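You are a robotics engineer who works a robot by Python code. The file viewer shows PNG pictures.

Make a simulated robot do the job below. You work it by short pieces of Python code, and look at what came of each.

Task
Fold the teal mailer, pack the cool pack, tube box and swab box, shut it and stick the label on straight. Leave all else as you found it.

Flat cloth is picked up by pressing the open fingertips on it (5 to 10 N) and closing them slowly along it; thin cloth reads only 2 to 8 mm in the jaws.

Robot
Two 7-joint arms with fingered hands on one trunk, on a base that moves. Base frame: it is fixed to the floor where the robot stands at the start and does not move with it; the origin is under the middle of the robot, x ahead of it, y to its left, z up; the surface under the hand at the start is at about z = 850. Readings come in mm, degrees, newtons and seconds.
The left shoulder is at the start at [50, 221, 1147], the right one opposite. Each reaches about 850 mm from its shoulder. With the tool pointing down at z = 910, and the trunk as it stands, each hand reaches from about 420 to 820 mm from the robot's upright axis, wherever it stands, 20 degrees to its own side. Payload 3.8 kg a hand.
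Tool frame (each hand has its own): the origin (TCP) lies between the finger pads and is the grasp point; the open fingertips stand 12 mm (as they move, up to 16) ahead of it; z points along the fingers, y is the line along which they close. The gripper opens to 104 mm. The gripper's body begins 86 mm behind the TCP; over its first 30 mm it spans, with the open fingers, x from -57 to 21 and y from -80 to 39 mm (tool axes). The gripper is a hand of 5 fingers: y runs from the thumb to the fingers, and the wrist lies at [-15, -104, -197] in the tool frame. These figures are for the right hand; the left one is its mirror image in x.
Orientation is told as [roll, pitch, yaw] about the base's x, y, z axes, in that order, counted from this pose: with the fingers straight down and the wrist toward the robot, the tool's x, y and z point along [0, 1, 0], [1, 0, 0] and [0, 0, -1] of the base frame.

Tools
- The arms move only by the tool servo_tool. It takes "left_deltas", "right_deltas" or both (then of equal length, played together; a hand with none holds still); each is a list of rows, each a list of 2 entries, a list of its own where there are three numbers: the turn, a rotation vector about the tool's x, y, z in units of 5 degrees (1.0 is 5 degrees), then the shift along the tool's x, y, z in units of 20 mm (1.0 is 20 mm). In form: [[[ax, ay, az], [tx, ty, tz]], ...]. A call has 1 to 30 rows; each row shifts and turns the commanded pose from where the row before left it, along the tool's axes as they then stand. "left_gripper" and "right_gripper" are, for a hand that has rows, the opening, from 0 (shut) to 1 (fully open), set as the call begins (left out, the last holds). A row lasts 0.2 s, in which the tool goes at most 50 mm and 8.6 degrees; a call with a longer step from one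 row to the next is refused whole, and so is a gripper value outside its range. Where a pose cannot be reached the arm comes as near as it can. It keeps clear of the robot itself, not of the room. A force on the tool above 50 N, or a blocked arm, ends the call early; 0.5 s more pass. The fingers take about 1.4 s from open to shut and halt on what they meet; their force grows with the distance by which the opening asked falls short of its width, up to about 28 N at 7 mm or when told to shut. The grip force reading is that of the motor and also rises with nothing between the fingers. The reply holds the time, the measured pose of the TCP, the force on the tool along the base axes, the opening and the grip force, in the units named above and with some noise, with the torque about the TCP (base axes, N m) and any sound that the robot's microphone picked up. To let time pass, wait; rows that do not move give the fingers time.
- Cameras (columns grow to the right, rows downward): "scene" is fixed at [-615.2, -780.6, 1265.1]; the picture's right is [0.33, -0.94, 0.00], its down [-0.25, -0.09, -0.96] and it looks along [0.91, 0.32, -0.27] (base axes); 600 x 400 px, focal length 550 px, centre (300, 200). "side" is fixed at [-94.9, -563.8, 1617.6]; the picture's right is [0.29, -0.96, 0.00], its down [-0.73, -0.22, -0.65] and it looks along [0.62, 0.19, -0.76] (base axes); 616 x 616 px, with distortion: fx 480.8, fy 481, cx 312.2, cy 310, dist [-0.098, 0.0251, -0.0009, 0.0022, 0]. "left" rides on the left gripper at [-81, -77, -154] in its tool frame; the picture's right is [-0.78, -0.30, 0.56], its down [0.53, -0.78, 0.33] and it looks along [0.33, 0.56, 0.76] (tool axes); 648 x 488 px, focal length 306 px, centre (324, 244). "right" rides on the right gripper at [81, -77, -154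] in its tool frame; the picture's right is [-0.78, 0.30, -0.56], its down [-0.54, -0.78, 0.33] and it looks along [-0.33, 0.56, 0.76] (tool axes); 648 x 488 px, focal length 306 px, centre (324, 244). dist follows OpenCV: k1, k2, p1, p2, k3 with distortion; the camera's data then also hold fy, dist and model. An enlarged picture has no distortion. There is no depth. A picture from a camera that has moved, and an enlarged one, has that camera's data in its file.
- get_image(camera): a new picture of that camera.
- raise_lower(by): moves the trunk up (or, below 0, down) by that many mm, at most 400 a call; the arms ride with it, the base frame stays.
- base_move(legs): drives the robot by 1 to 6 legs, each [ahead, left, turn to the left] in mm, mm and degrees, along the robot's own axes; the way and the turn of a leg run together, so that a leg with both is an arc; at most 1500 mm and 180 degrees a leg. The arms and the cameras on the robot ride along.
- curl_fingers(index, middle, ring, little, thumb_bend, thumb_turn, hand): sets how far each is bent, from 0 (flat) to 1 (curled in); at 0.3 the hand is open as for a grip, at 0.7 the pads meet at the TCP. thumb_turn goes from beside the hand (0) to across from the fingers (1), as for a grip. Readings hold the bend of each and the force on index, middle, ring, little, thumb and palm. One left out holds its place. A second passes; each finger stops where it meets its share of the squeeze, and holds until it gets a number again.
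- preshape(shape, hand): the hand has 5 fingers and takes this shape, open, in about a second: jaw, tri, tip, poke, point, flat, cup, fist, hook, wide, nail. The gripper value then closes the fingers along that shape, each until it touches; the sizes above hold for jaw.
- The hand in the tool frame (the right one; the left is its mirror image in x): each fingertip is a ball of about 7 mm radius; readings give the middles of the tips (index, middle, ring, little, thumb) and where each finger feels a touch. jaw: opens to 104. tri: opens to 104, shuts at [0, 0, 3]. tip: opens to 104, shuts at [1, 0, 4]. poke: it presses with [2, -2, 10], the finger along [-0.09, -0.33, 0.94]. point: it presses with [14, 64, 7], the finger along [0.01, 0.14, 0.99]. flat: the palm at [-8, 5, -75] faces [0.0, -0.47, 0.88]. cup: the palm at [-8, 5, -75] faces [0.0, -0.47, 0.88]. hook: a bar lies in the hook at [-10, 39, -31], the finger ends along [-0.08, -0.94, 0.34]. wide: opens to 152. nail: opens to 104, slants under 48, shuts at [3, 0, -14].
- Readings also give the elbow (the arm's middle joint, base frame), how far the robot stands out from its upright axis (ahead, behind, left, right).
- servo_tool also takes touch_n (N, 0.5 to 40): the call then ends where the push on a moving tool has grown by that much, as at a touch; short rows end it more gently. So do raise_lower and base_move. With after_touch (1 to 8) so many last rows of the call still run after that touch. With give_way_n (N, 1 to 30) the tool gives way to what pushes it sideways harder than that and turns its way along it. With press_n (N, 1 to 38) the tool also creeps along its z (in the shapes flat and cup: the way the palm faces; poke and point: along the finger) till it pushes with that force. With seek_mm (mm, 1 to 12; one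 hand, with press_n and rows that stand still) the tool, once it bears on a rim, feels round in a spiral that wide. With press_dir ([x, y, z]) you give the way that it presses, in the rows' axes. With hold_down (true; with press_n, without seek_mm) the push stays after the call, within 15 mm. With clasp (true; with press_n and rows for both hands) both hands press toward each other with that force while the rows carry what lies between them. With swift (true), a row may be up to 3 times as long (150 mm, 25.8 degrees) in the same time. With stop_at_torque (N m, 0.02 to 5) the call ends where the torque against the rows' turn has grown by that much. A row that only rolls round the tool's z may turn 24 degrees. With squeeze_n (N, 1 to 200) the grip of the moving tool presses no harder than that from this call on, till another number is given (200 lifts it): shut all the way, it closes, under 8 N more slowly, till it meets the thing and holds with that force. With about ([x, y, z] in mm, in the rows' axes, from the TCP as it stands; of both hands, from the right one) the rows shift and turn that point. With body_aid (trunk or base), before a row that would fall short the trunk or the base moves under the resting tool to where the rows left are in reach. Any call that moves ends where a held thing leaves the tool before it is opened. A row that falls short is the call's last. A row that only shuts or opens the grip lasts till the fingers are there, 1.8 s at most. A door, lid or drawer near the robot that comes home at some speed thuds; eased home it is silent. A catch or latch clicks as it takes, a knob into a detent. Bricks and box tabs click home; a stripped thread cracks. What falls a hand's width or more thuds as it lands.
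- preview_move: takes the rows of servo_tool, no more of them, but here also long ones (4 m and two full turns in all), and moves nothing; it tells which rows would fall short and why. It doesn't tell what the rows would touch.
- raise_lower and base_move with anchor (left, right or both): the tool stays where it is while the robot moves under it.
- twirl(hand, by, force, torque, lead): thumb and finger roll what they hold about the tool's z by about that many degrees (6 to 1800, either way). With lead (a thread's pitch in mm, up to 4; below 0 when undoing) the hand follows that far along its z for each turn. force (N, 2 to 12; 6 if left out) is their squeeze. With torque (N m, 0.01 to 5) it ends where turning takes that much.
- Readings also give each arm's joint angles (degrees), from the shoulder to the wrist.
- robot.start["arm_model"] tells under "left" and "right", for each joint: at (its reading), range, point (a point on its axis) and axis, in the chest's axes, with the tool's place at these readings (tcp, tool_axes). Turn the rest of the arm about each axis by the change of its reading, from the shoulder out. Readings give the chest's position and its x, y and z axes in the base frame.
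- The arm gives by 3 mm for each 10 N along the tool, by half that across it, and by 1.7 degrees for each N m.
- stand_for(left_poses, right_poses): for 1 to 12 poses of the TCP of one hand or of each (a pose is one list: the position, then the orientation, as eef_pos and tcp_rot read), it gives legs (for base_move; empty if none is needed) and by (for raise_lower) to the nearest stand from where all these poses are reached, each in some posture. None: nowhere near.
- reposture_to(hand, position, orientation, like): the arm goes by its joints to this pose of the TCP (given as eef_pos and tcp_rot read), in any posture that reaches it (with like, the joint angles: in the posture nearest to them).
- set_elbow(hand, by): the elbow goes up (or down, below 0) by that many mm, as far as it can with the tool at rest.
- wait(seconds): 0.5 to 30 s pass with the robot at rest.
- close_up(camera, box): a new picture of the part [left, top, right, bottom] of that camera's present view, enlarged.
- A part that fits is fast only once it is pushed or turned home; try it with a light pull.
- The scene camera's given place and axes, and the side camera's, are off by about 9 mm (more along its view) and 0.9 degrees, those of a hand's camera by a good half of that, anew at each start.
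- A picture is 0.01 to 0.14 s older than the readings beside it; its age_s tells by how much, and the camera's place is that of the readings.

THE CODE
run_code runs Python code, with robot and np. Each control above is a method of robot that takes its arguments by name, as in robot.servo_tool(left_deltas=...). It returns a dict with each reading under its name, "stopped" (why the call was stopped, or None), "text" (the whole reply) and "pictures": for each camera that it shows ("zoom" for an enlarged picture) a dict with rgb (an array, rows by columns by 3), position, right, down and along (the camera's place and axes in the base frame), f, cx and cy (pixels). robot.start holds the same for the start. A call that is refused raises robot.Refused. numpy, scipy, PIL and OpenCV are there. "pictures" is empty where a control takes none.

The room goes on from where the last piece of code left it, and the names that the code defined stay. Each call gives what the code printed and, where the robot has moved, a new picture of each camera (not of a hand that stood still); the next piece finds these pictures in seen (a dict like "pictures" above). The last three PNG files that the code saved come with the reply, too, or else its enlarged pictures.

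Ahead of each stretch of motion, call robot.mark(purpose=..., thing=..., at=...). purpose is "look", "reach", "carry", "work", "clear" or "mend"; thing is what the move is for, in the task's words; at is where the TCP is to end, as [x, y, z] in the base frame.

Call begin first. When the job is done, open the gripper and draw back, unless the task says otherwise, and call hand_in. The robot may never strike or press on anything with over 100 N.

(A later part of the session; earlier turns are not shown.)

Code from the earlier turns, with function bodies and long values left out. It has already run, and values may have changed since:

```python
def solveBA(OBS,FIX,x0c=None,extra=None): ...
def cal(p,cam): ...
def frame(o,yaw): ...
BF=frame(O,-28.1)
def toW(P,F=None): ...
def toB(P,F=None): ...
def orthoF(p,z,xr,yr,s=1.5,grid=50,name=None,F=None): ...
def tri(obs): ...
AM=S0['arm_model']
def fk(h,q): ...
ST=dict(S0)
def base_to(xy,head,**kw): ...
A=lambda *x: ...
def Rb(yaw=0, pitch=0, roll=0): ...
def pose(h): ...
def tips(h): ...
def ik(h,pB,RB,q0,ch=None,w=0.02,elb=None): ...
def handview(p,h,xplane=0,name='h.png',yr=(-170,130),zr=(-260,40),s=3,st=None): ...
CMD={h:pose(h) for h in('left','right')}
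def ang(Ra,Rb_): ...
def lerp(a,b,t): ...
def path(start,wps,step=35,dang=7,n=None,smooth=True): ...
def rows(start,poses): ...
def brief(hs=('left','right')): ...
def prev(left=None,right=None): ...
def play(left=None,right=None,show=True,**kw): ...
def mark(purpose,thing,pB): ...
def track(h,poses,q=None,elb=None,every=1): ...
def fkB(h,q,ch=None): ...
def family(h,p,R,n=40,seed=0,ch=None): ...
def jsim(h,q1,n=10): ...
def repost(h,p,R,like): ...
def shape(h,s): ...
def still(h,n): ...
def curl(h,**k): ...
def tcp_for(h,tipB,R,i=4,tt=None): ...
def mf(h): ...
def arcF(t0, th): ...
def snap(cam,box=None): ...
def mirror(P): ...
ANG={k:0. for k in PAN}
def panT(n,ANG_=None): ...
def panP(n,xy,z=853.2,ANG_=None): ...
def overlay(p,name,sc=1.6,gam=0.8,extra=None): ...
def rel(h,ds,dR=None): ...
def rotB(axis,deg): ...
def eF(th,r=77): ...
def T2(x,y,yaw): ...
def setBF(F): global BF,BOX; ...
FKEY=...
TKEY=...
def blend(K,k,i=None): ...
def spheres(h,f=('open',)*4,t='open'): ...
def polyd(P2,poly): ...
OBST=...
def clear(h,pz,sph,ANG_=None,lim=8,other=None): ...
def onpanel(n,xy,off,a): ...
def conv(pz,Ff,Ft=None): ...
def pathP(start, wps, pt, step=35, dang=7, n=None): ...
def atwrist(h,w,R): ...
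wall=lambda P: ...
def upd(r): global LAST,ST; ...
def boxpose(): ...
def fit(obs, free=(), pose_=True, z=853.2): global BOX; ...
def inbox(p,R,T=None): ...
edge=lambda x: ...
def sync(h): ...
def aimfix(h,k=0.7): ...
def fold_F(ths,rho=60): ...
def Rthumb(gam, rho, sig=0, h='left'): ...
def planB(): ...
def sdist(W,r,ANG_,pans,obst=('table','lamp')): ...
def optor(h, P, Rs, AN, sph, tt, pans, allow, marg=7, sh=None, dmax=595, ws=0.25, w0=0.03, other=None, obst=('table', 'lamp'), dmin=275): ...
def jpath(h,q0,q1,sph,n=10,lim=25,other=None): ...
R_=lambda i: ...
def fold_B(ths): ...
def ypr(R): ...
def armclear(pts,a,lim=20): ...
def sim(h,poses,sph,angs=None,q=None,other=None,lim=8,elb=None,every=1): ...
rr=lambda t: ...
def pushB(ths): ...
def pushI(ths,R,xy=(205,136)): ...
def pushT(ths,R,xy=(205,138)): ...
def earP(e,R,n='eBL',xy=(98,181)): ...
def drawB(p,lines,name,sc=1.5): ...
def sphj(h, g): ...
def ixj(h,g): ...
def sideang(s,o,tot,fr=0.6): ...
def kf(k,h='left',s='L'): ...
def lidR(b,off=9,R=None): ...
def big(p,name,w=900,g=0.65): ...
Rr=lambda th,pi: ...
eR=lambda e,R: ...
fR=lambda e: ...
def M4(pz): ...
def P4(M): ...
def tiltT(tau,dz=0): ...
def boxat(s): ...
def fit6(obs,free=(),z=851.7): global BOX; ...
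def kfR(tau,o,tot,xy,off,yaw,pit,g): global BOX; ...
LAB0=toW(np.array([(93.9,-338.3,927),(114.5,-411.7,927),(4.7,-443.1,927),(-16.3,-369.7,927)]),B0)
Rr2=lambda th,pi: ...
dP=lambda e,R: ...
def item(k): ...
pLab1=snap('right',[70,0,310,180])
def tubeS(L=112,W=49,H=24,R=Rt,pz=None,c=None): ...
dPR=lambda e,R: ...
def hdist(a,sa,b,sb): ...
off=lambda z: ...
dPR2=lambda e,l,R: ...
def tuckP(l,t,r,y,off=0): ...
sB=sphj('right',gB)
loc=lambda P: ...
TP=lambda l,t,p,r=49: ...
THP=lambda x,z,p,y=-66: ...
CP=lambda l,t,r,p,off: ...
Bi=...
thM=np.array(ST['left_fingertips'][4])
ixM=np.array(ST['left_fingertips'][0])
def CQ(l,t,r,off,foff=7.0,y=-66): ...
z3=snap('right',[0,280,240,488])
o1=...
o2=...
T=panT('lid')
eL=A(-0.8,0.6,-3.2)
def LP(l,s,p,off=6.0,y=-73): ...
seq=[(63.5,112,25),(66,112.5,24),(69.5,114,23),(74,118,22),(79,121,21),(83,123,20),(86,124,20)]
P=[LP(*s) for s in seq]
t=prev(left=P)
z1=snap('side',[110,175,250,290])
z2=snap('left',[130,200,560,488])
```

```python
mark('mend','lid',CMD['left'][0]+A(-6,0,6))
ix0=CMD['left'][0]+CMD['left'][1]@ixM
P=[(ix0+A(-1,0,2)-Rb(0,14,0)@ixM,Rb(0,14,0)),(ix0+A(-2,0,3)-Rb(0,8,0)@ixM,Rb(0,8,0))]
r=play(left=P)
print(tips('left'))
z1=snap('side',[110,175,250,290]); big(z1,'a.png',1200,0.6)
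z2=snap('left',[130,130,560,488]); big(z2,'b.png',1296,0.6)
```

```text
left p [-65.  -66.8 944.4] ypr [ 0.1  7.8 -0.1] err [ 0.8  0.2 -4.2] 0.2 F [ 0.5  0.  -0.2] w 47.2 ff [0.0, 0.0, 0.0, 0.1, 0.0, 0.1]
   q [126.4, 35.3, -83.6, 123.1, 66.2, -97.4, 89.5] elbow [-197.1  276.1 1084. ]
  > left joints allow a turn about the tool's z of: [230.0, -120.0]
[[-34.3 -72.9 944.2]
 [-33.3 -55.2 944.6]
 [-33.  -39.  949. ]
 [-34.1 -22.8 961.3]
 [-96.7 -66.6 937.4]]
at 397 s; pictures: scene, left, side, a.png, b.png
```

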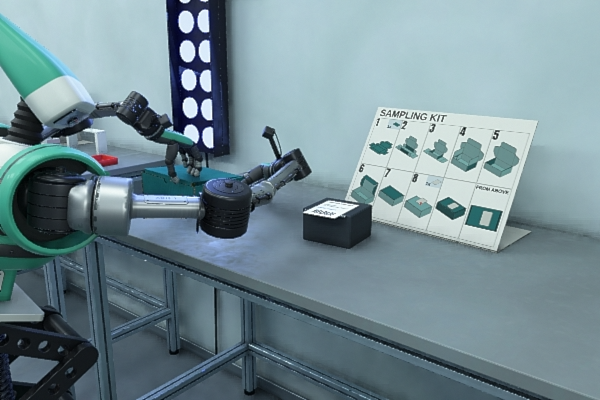

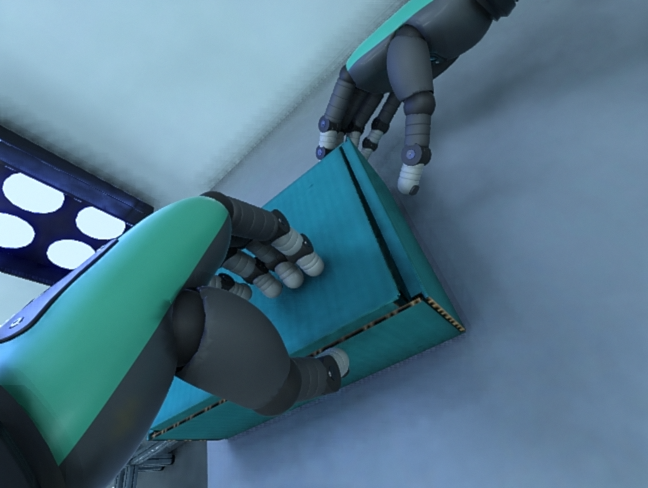

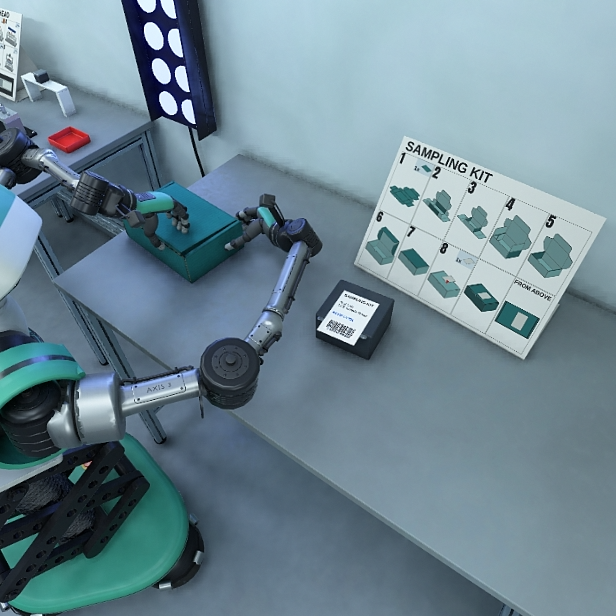

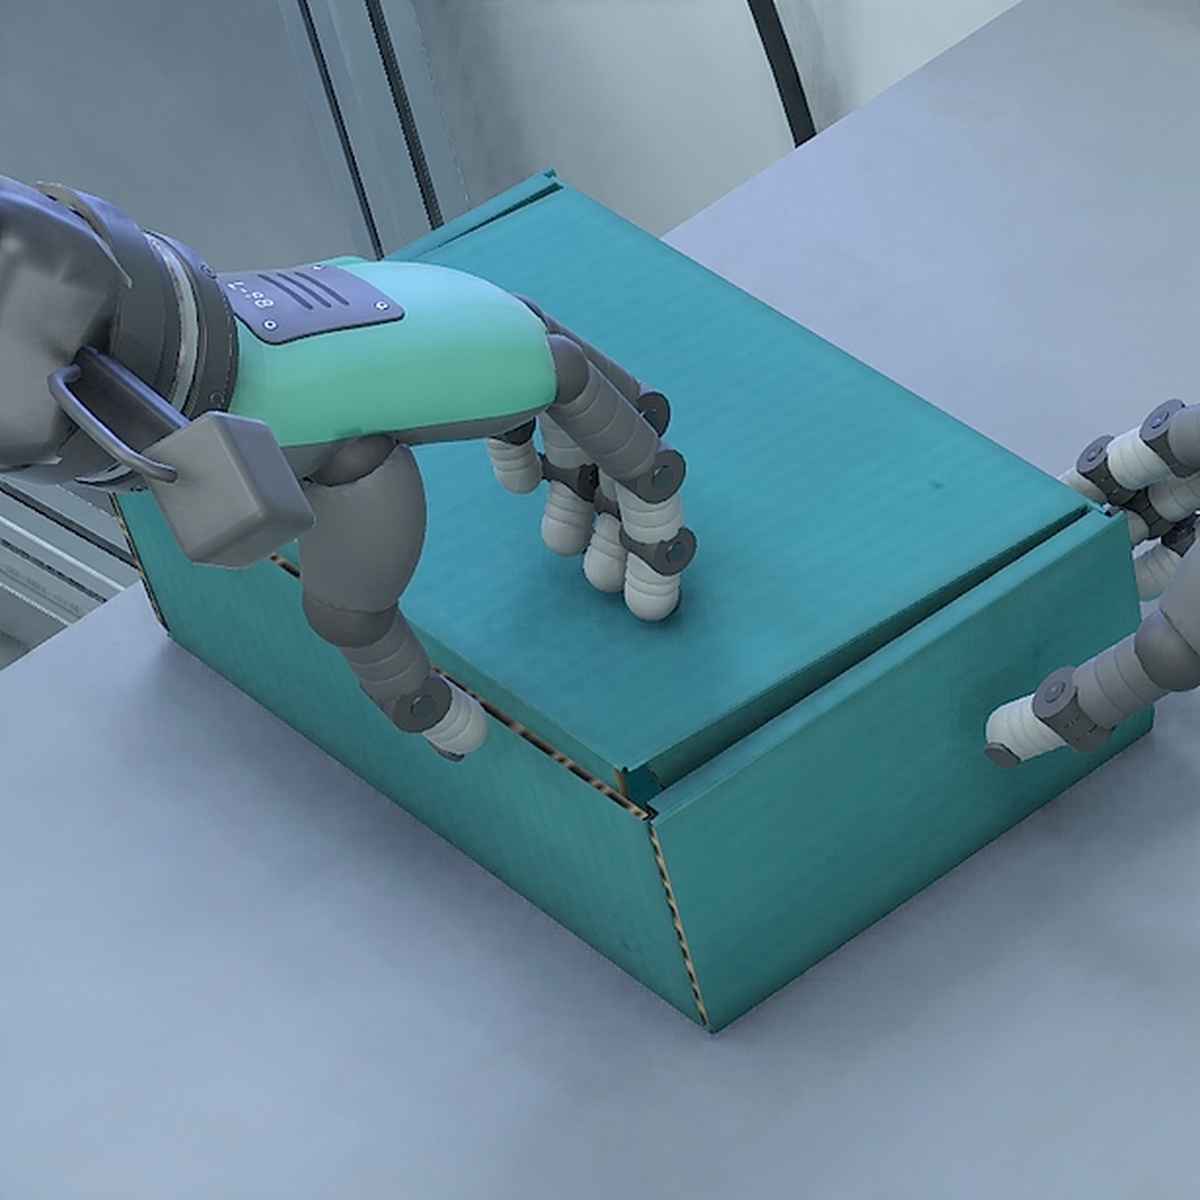

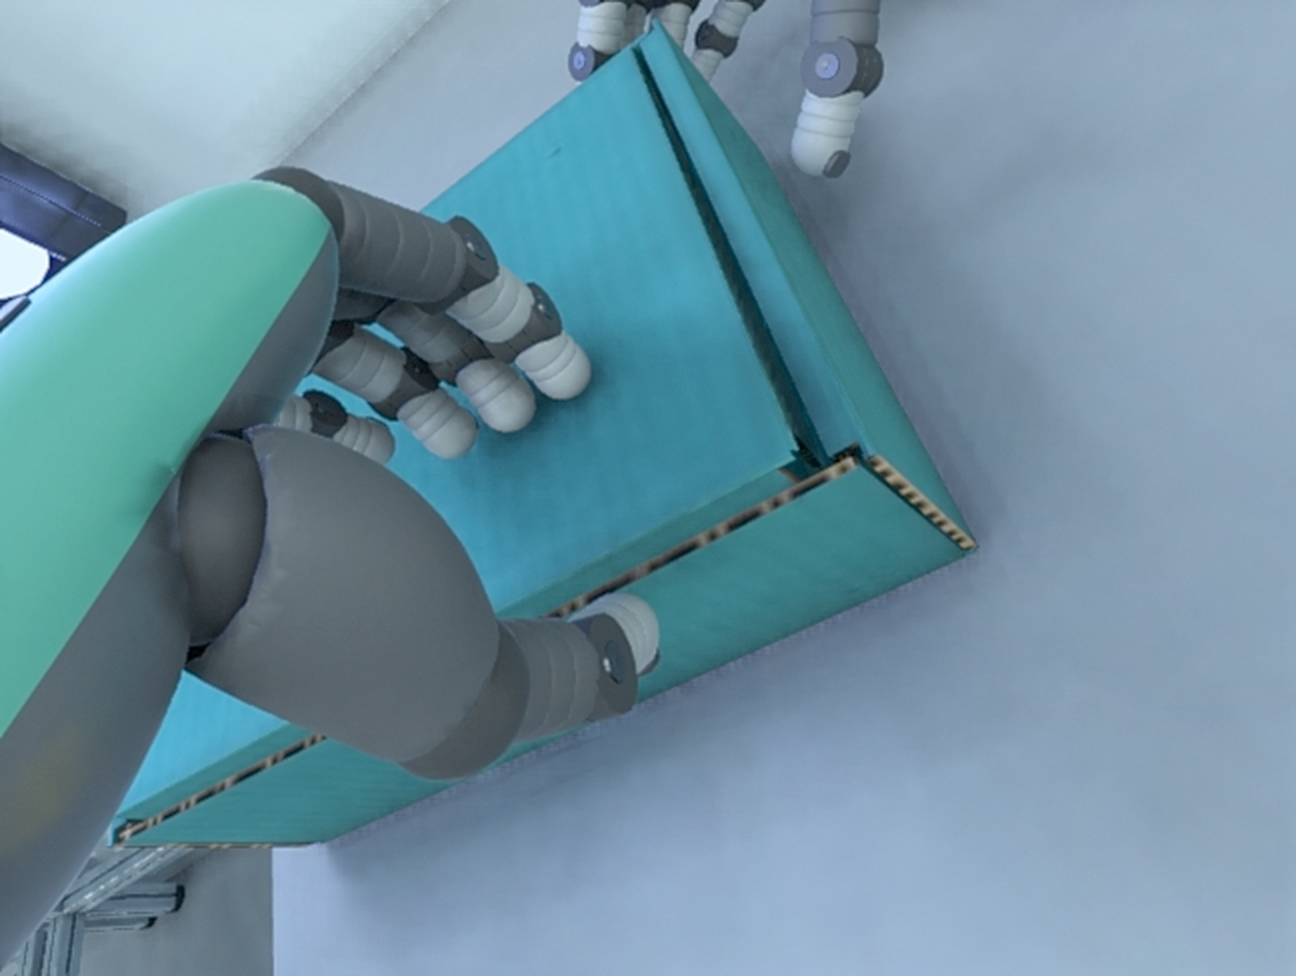

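```python
mark('work','lid',CMD['left'][0]+A(-8,0,-12))
play(left=rel('left',[(-4,0,-1),(-8,0,-3)]),left_gripper=0.62,show=False)
r=play(left=rel('left',[(0,0,-3),(0,0,-6),(0,0,-9),(0,0,-12),(0,0,-14)]),touch_n=9)
print(tips('left'))
z1=snap('side',[110,175,250,290]); big(z1,'a.png',1200,0.6)
z2=snap('left',[130,130,560,488]); big(z2,'b.png',1296,0.6)
```

```text
left p [-73.6 -65.8 932. ] ypr [ 0.1  8.6 -0.2] err [0.2 1.2 0.4] 0.6 F [0.4 0.2 8.1] w 63.1 ff [0.1, 7.8, 0.1, 0.0, 0.1, 0.1]
   q [128.1, 35.7, -85.6, 125.9, 65.9, -97.0, 92.5] elbow [-198.7  274.  1080.1]
  > left_touch: [-, [9.4, 39.4, 11.2], -, -, -]
  > left joints allow a turn about the tool's z of: [240.0, -120.0]
[[ -34.8  -71.7  934.3]
 [ -33.7  -54.6  935. ]
 [ -34.1  -38.8  938.3]
 [ -33.6  -22.7  949.2]
 [-112.5  -65.7  923.6]]
at 400 s; pictures: scene, left, side, a.png, b.png
```

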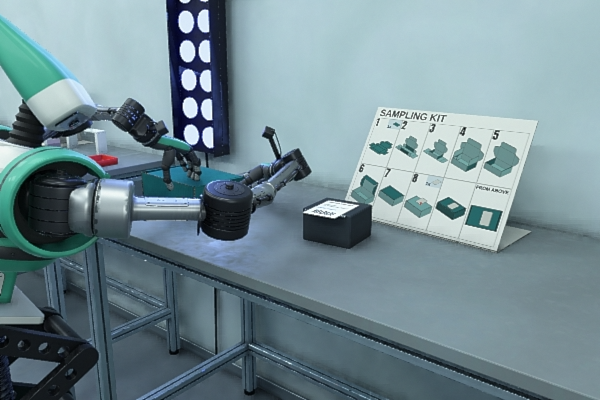

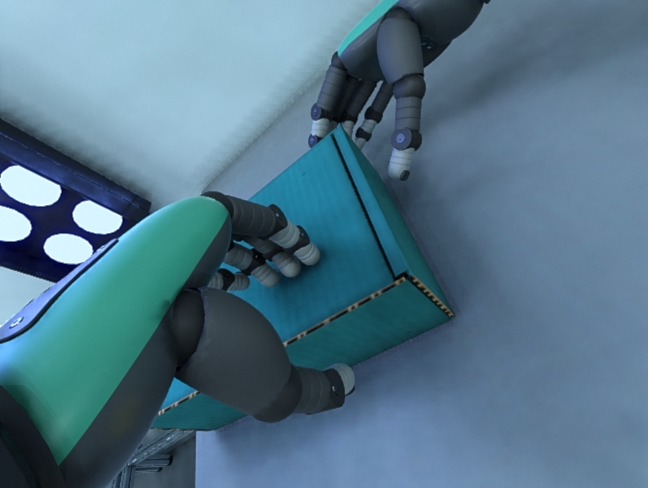

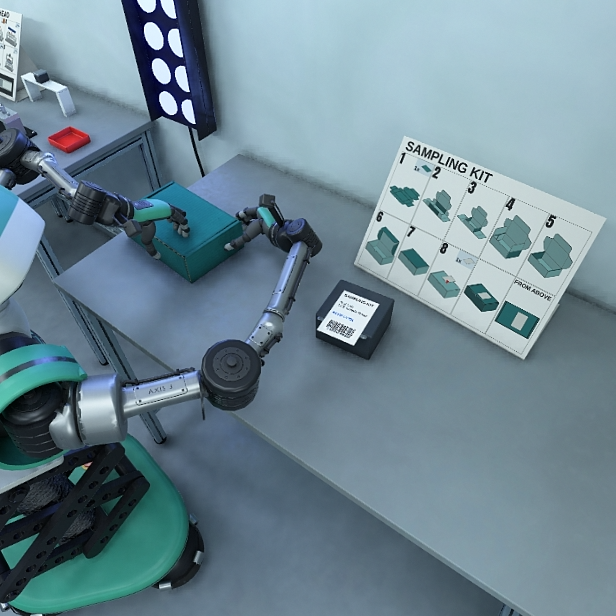

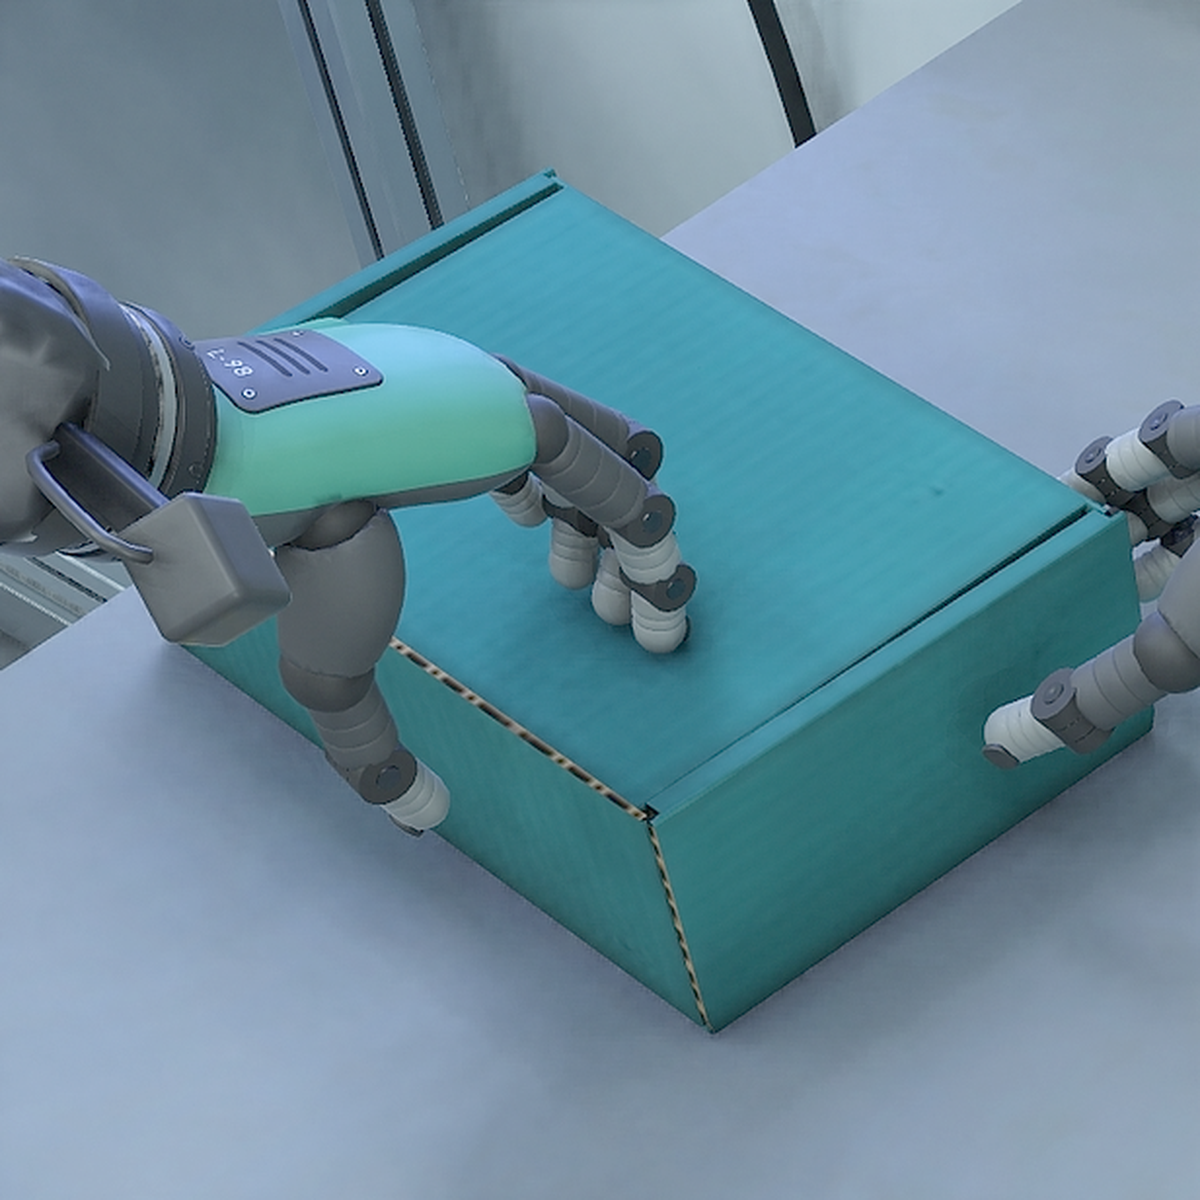

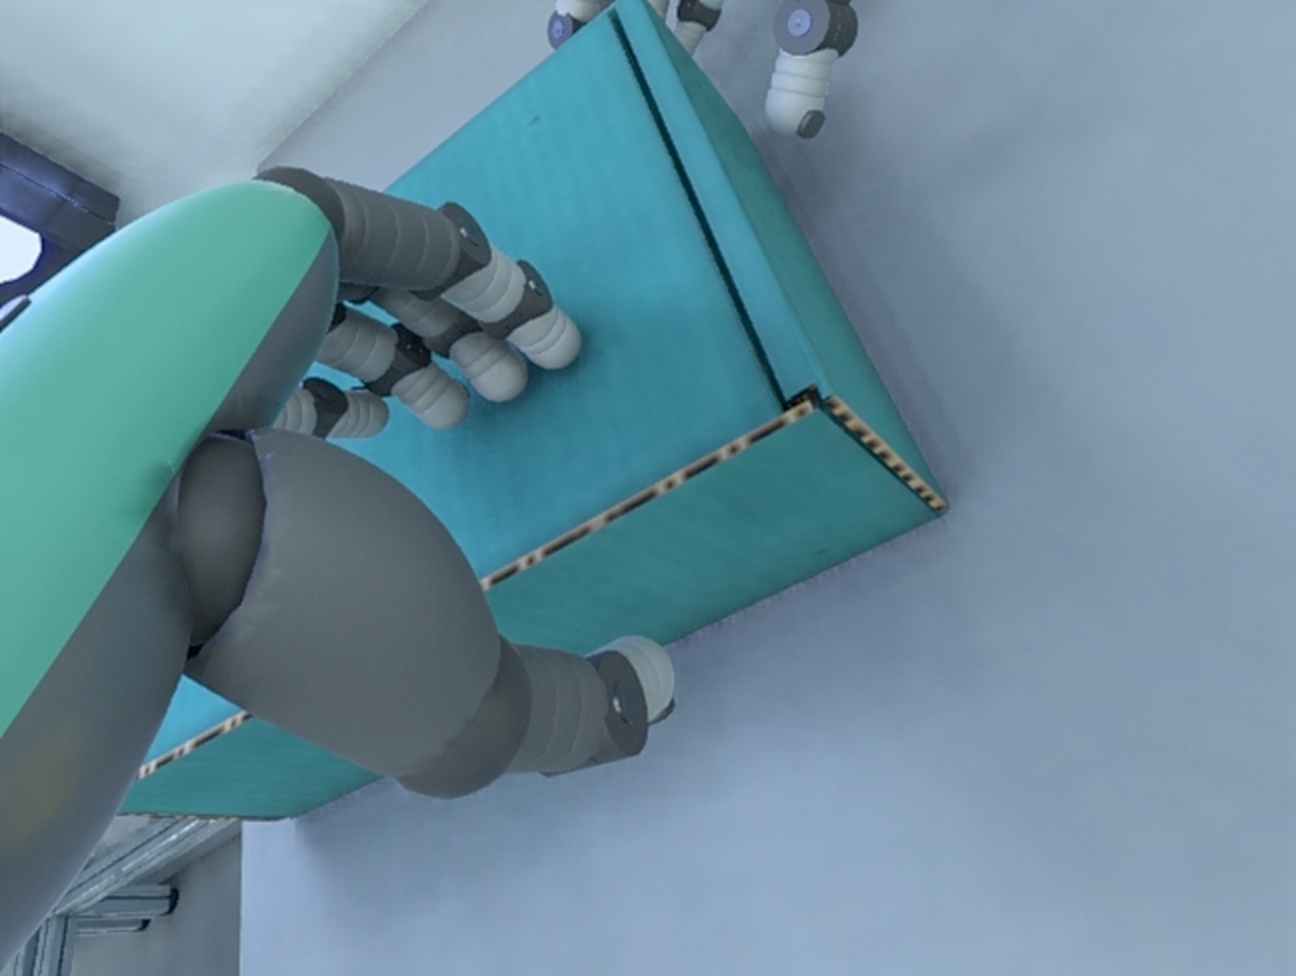

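```python
BOX=T2(1,0.5,-1); ANG.update(lid=90.5,tuck=90)
o1=(z1,1200/616,{('F',-159,-123.5):(644,815),('oR',-83.5,-126.5):(708,1027),('oR',83.5,-126.5):(1152,729),('oL',83.5,204.5):(547,174),('oR',83.5,-204.5):(1124,516)})
o2=(z2,2.0,{('F',-159,-123.5):(813,405),('oR',-83.5,-126.5):(944,506),('oL',-83.5,126.5):(288,819)})
fit([o1],z=851.7); fit([o1,o2],z=851.7)
zl=snap('side',[305,272,405,372]); big(zl,'a.png',1100,0.7)
zs=snap('scene',[290,185,390,255]); big(zs,'b.png',1200,0.7)
big(pLab1,'c.png',1100,0.8)
print(toB(LAB0))
```

```text
box [ 3.2  1.7 -1.1] {} res px [ 1.  3. -2.  8.  1. -5.  2. -4. -2. -4.]
box [ 4.2  1.5 -1. ] {} res px [ 6.  1.  3.  7.  4. -7.  4. -5.  1. -6. -4.  2.  3. 12.  4.  5.]
[[  63.  -441.6  927. ]
 [  77.3 -516.5  927. ]
 [ -34.8 -538.4  927. ]
 [ -49.4 -463.4  927. ]]
at 400 s; pictures: a.png, b.png, c.png
```

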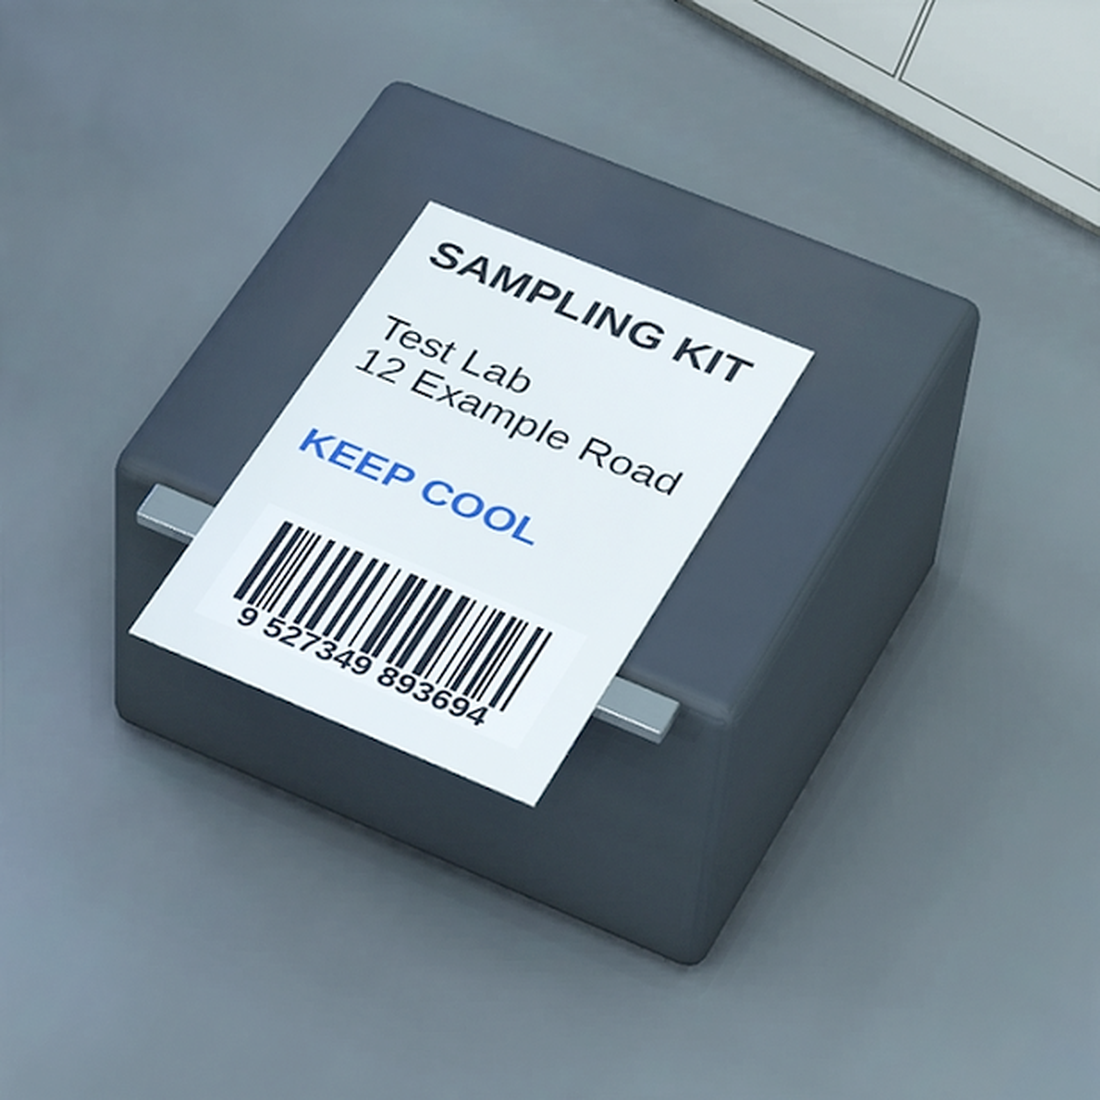

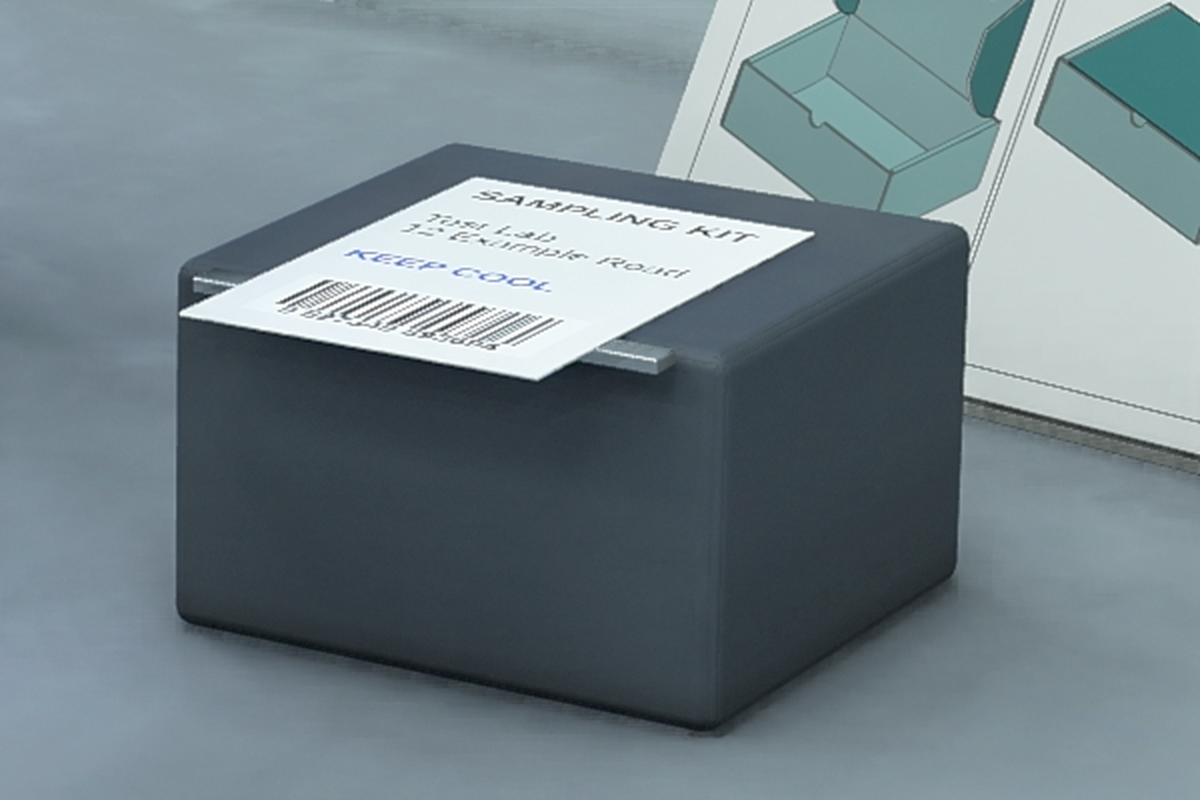

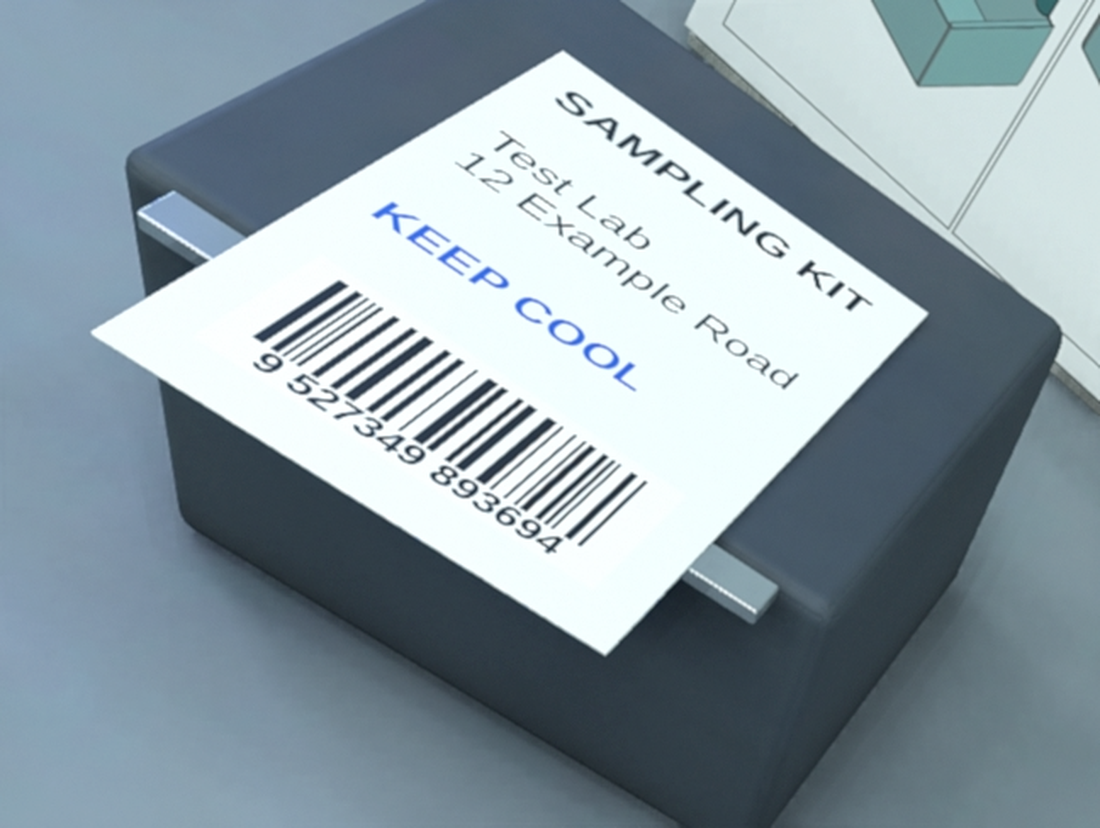

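```python
BOX=T2(3.6,1.2,-1.05); setBF(BF@BOX); ANG.update(lid=90.5,tuck=90)
sc=1100/616
obsL={'BL':[(zl,A(429,201)/sc),(zs,A(472,178)/2),(pLab1,A(563,50)*648/1100)],'BR':[(zl,A(816,352)/sc),(zs,A(816,233)/2),(pLab1,A(929,313)*648/1100)],
'FR':[(zl,A(537,807)/sc),(zs,A(538,380)/2),(pLab1,A(606,656)*648/1100)],'FL':[(zl,A(128,633)/sc),(zs,A(180,313)/2),(pLab1,A(91,333)*648/1100)],
'barR':[(zl,A(661,734)/sc),(zs,A(658,362)/2),(pLab1,A(755,613)*648/1100)],'barL':[(zl,A(137,513)/sc),(zs,A(194,279)/2),(pLab1,A(139,211)*648/1100)]}
LB={}
for k,o in obsL.items():
    P,e=tri(o); P2,e2=tri(o[:2]); LB[k]=toB(P); print(k,toB(P),np.round(e,1),toB(P2))
print(toB(OBST['table'][0]))
uL=(LB['BL']+LB['BR']-LB['FL']-LB['FR'])/2; print(np.linalg.norm(uL),np.degrees(np.arctan2(uL[1],uL[0])))
print(blend(TKEY,'shut'),blend(FKEY,'shut',0))
qR=np.array(ST['right_joint angles'])
yawL=np.degrees(np.arctan2(uL[1],uL[0])); uh=uL/np.linalg.norm(uL); vh=A(-uh[1],uh[0],0); FM=(LB['FL']+LB['FR'])/2
for pit in(60,66,72):
    R=Rb(yawL,pit,0); p=FM+11*uh+6*vh-R@A(0,0,3)
    Pp=path(pose('right'),[(A(20,-230,990),Rb(25,15,45)),(A(-100,-440,980),Rb(13,pit-10,10)),(p-45*uh,R),(p,R)],step=45,dang=8)
    q=qR
    for z in Pp: q,e,pts=ik('right',z[0],z[1],q)
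    print(pit,len(Pp),q.round(),e.round(1),'el',pts[3].round(),'wr',pts[5].round(),clear('right',(p,R),sphj('right',0.3),ANG,40,None))
```

```text
BL [  66.4 -441.6  926.1] [3.6 2.2 6.8] [  67.1 -441.5  926.9]
BR [  82.5 -516.3  926. ] [3.6 3.2 7.5] [  83.  -516.5  927.1]
FR [ -30.2 -540.9  926.9] [4.8 1.6 7.7] [ -28.4 -540.3  926.6]
FL [ -46.2 -466.9  927.4] [4.  1.5 6.6] [ -44.7 -465.9  927. ]
barR [  -3.6 -546.8  925.5] [4.3 2.6 7.9] [  -2.1 -546.4  925.6]
barL [ -24.2 -449.8  925.9] [3.8 1.3 6.5] [ -22.8 -448.9  925.7]
[[ -294.    139.4   850. ]
 [  366.4   197.    850. ]
 [  488.3 -1197.6   850. ]
 [ -172.1 -1255.2   850. ]]
115.38518658743803 12.477711107671965
[[  0. -35. -95.]
 [  0. -27. -55.]
 [  0. -17. -22.]
 [  0.  -8.   3.]] [[ 10.  30. -37.]
 [  8.  15. -16.]
 [  6.   7.   4.]]
60 13 [ 159.  119. -136.  120.  139.   -9.  -67.] 0.0 el [-571. -556.  888.] wr [-246. -559.  937.] m3~disp:15 wrist~table:40 t2~label:8
66 14 [ 169.  128. -144.  119.  143.  -12.  -79.] 0.0 el [-566. -533.  842.] wr [-246. -559.  913.] m3~disp:17 wrist~table:17 t2~label:8
72 15 [ 170.  130. -146.  119.  164.  -14. -102.] 5.8 el [-568. -525.  831.] wr [-247. -558.  896.] m3~disp:19 wrist~table:-7 t2~label:9
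at 400 s; pictures: none, as the robot has not moved
```

```python
lo,hi=np.array(AM['right']['range']).T; print(AM['right']['range'])
def scan(h,p,R,elbs=(900,950,1000,1050,1100,1150,1200),n=14,seed=0):
    rng=np.random.default_rng(seed); lo,hi=np.array(AM[h]['range']).T; out={}
    for eb in elbs:
        for k in range(n):
            q0=rng.uniform(lo,hi); q,e,pts=ik(h,p,R,q0,w=0.0005,elb=eb)
            if e<1 and abs(pts[3][2]-eb)<15:
                key=(eb,q[5]>0,round(pts[3][1]/150),round(q[4]/120))
                m=np.min(np.minimum(q-lo,hi-q))
                if key not in out: out[key]=(q,pts[3],m)
    for k,(q,el,m) in sorted(out.items()): print('  ',q.round().astype(int),'el',el.round().astype(int),'margin',round(m))
Rl=Rb(yawL,66,0); pl=FM+11*uh+6*vh-Rl@A(0,0,3)
print('pick',pl); scan('right',pl,Rl,n=8)
Rp=Rb(0,68,0); pp=A(-48,-14,962)
print('place'); scan('right',pp,Rp,n=8)
```

```text
[[-66.0, 170.0], [-23.0, 147.0], [-147.0, 147.0], [2.0, 144.0], [-164.0, 164.0], [-115.0, 115.0], [-172.0, 172.0]]
pick [ -31.4 -496.2  928.3]
   [ -26   63   43  119 -148  -12 -140] el [-575 -560  900] margin 16
   [-26  63  43 119  32  12  40] el [-575 -560  900] margin 25
   [ 133  110 -124  119 -117  -19 -165] el [-572 -574  950] margin 7
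   [ 133  110 -124  119   63   19   15] el [-572 -574  950] margin 23
   [102 106 -99 119  77  28   7] el [-562 -581 1000] margin 25
   [ 36 114 -47 119  94  49   4] el [-516 -570 1100] margin 25
   [ 16 125 -37 119 102  62   6] el [-474 -547 1150] margin 22
   [144  -1 131 119 151 114  43] el [-239 -331 1150] margin 1
   [ -3 145 -35 119 115  82  14] el [-389 -485 1200] margin 2
place
   [  89   13  -88  123  145  102 -102] el [-216 -351  900] margin 13
   [ 100   12  -95  123  -26 -107   86] el [-203 -351  950] margin 8
   [ 111   11 -102  123  -17 -110   96] el [-198 -344 1000] margin 5
   [ 121    8 -108  123   -7 -112  106] el [-201 -331 1050] margin 3
   [ 132    4 -114  123    4 -112  117] el [-213 -310 1100] margin 3
   [ 144   -2 -120  123   17 -110  129] el [-237 -280 1150] margin 5
   [ 144   -2 -120  123 -163  110  -51] el [-237 -280 1150] margin 1
   [ 159  -12 -126  123   32 -103  145] el [-286 -229 1200] margin 11
   [ 159  -12 -126  123 -148  103  -35] el [-287 -229 1200] margin 11
at 400 s; pictures: none, as the robot has not moved
```

```python
s3=sphj('right',0.3)
Rl=Rb(yawL,64,12); pl=FM+10*uh+8*vh-Rl@A(0,0,3)
qpick,e,pts=ik('right',pl,Rl,A(95,100,-95,115,78,45,7),elb=1010); print(qpick.round(),e,pts[3].round(),pts[5].round(),clear('right',(pl,Rl),s3,ANG,40,None))
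Rp=Rb(0,68,12); pp=A(-48,-12,962)
qpl,e,pts=ik('right',pp,Rp,A(115,15,-102,123,-12,-100,96),elb=1030); print(qpl.round(),e,pts[3].round(),pts[5].round(),clear('right',(pp,Rp),s3,ANG,40,None))
# retreat then joint move
ret=(A(45,-200,955),Rb(28,12,52))
Pr=path(CMD['right'],[(CMD['right'][0]+A(10,-38,8),Rb(33,3,58)),ret],step=35,dang=7)
qret=sim('right',Pr,sB,lim=12,other=(sphj('left',0.62),pose('left')))
pre=(pl-55*uh+A(0,0,45),Rb(yawL,58,12))
qpre,e,pts=ik('right',pre[0],pre[1],qpick,elb=1020); print(qpre.round(),e)
jpath('right',qret,qpre,s3,10,30,(sphj('left',0.62),pose('left')))
print('carry')
up=(pl-60*uh+A(0,0,70),Rl); qup,e,pts=ik('right',up[0],up[1],qpick,elb=1030); print(qup.round(),e)
ov=(pp+A(0,-10,55),Rp); qov,e,pts=ik('right',ov[0],ov[1],qpl,elb=1060); print(qov.round(),e)
loc=np.array([(a,0,b) for a in(-45,-8,30) for b in(-8,50,104)],float)@rotB((0,1,0),-12).T
sLab=(np.r_[s3[0],['label']*9],np.r_[s3[1],loc],np.r_[s3[2],np.ones(9)])
jpath('right',qup,qov,sLab,10,40)
```

```text
[ 91. 104. -88. 111.  53.  34.  40.] 0.02251612791407713 [-547. -584. 1011.] [-232. -596.  918.] m3~disp:15 wrist~table:20 t2~label:8
[ 117.   18. -107.  128.  -16. -100.  109.] 0.0032232903298560723 [-207. -378. 1030.] [-263.  -68.  936.] t0~F-:22 t1~F+:6 t2~F+:7 t0~lid-:26 t1~lid-:6 t2~lid-:4 t0~tuck-:26 t1~tuck+:8 t2~tuck+:9 wrist~table:39
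0 [  66. -157.  911.] q [100  34 -74  61 139 -65  -3] e0 el [-242 -456  966] i3~B-:10 i3~eBR-:11 i3~oR-:10 
1 [  57. -180.  932.] q [101  42 -72  71 138 -60  -3] e0 el [-265 -487  971]  
2 [  45. -200.  955.] q [101  49 -71  80 136 -55  -2] e0 el [-292 -515  977]  
[ 97. 117. -83. 118.  29.  28.  70.] 0.024702841080379238
0.0 tcp [  45. -200.  955.] wrist [  12. -404. 1041.] elbow [-292. -515.  977.] 
0.1 tcp [  75. -258.  932.] wrist [  -9. -439. 1033.] elbow [-318. -536.  978.] 
0.2 tcp [  94. -320.  920.] wrist [ -32. -471. 1027.] elbow [-347. -554.  981.] palm~disp:23 palm~label:27
0.3 tcp [ 103. -382.  919.] wrist [ -58. -500. 1020.] elbow [-378. -569.  984.] t1~disp:11 flange~label:23
0.4 tcp [ 100. -438.  927.] wrist [ -87. -526. 1013.] elbow [-411. -580.  988.] t2~disp:-9 t1~label:-10
0.5 tcp [  86. -483.  942.] wrist [-117. -549. 1007.] elbow [-444. -587.  992.] t2~disp:-7 t2~label:-8
0.6 tcp [  63. -513.  959.] wrist [-150. -568. 1002.] elbow [-478. -590.  997.] t2~disp:6 t2~label:3
0.7 tcp [  33. -530.  973.] wrist [-183. -584.  997.] elbow [-512. -589. 1003.] t2~disp:19 t2~label:16
0.8 tcp [  -3. -532.  982.] wrist [-217. -596.  993.] elbow [-545. -584. 1010.] t2~disp:31 t2~label:24
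0.9 tcp [ -43. -523.  983.] wrist [-251. -604.  989.] elbow [-578. -575. 1017.] t2~label:30
1.0 tcp [ -86. -507.  974.] wrist [-285. -608.  986.] elbow [-609. -562. 1024.] 
carry
[ 94. 118. -81. 119.  41.  32.  59.] 0.012577172681962734
[ 123.   22. -101.  131.   -8.  -96.  106.] 0.002944925780291934
0.0 tcp [ -91. -508.  999.] wrist [-290. -609.  988.] elbow [-613. -560. 1031.] label~disp:25 label~label:22
0.1 tcp [ -46. -460.  963.] wrist [-243. -566.  978.] elbow [-570. -578. 1015.] label~disp:-1 label~label:3
0.2 tcp [ -11. -407.  937.] wrist [-204. -515.  974.] elbow [-523. -588. 1002.] label~disp:-1 label~table:17 label~label:9
0.3 tcp [  16. -353.  920.] wrist [-174. -457.  975.] elbow [-474. -590.  995.] l3~disp:27 label~table:-1 palm~label:33
0.4 tcp [  34. -298.  912.] wrist [-155. -397.  980.] elbow [-425. -584.  992.] label~table:-1
0.5 tcp [  44. -245.  914.] wrist [-148. -334.  986.] elbow [-378. -569.  995.] label~table:-1
0.6 tcp [  46. -195.  925.] wrist [-152. -273.  993.] elbow [-334. -547. 1002.] label~B+:39 label~eBR-:37 label~oR-:34 label~bR+:38 label~table:-1
0.7 tcp [  39. -146.  943.] wrist [-167. -215.  998.] elbow [-295. -518. 1013.] label~base+:35 i3~B+:34 m3~B+:39 label~B+:6 i3~lid-:28 m3~lid-:39 t1~lid-:30 t2~lid+:26 label~lid-:15 t0~eFR-:37 t1~eFR-:30 t2~eFR-:30 i3~eBR-:27 m3~eBR-:35 t1~eBR-:28 t2~eBR-:16 label~eBR+:5 i2~oR-:37 i3~oR-:22 m3~oR-:29 t0~oR-:30 t1~oR-:17 t2~oR-:13 label~oR+:8 i2~bR-:36 i3~bR-:21 m3~bR-:29 t0~bR-:30 t1~bR-:18 t2~bR+:15 label~bR-:14 i2~iR+:39 i3~iR+:24 m3~iR+:34 t0~iR+:35 t1~iR+:23 t2~iR+:19 label~iR-:1 i3~dR-:29 m3~dR-:39 t1~dR-:29 t2~dR-:25 label~dR-:3 label~table:19
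0.8 tcp [  21. -100.  966.] wrist [-192. -162. 1000.] elbow [-262. -482. 1027.] label~B-:19 t0~lid-:32 t1~lid-:19 t2~lid-:10 label~lid-:4 t0~eFR+:38 t1~eFR+:31 t2~eFR+:32 t2~eBR+:28 label~eBR+:17 t0~oR+:32 t1~oR+:23 t2~oR+:21 label~oR+:17 t0~bR-:30 t1~bR-:19 t2~bR-:16 label~bR-:12 t0~iR-:31 t1~iR-:20 t2~iR-:16 label~iR-:11 t0~dR+:34 t1~dR+:21 t2~dR+:15 label~dR+:10
0.9 tcp [ -8. -58. 992.] wrist [-224. -116.  998.] elbow [-236. -442. 1043.] label~B+:10 t2~lid-:35 label~lid-:9 label~eBR+:23 label~oR+:23 label~bR-:19 label~iR-:19 label~dR+:18
1.0 tcp [ -48.  -22. 1017.] wrist [-263.  -78.  991.] elbow [-218. -397. 1060.]
at 400 s; pictures: none, as the robot has not moved
```

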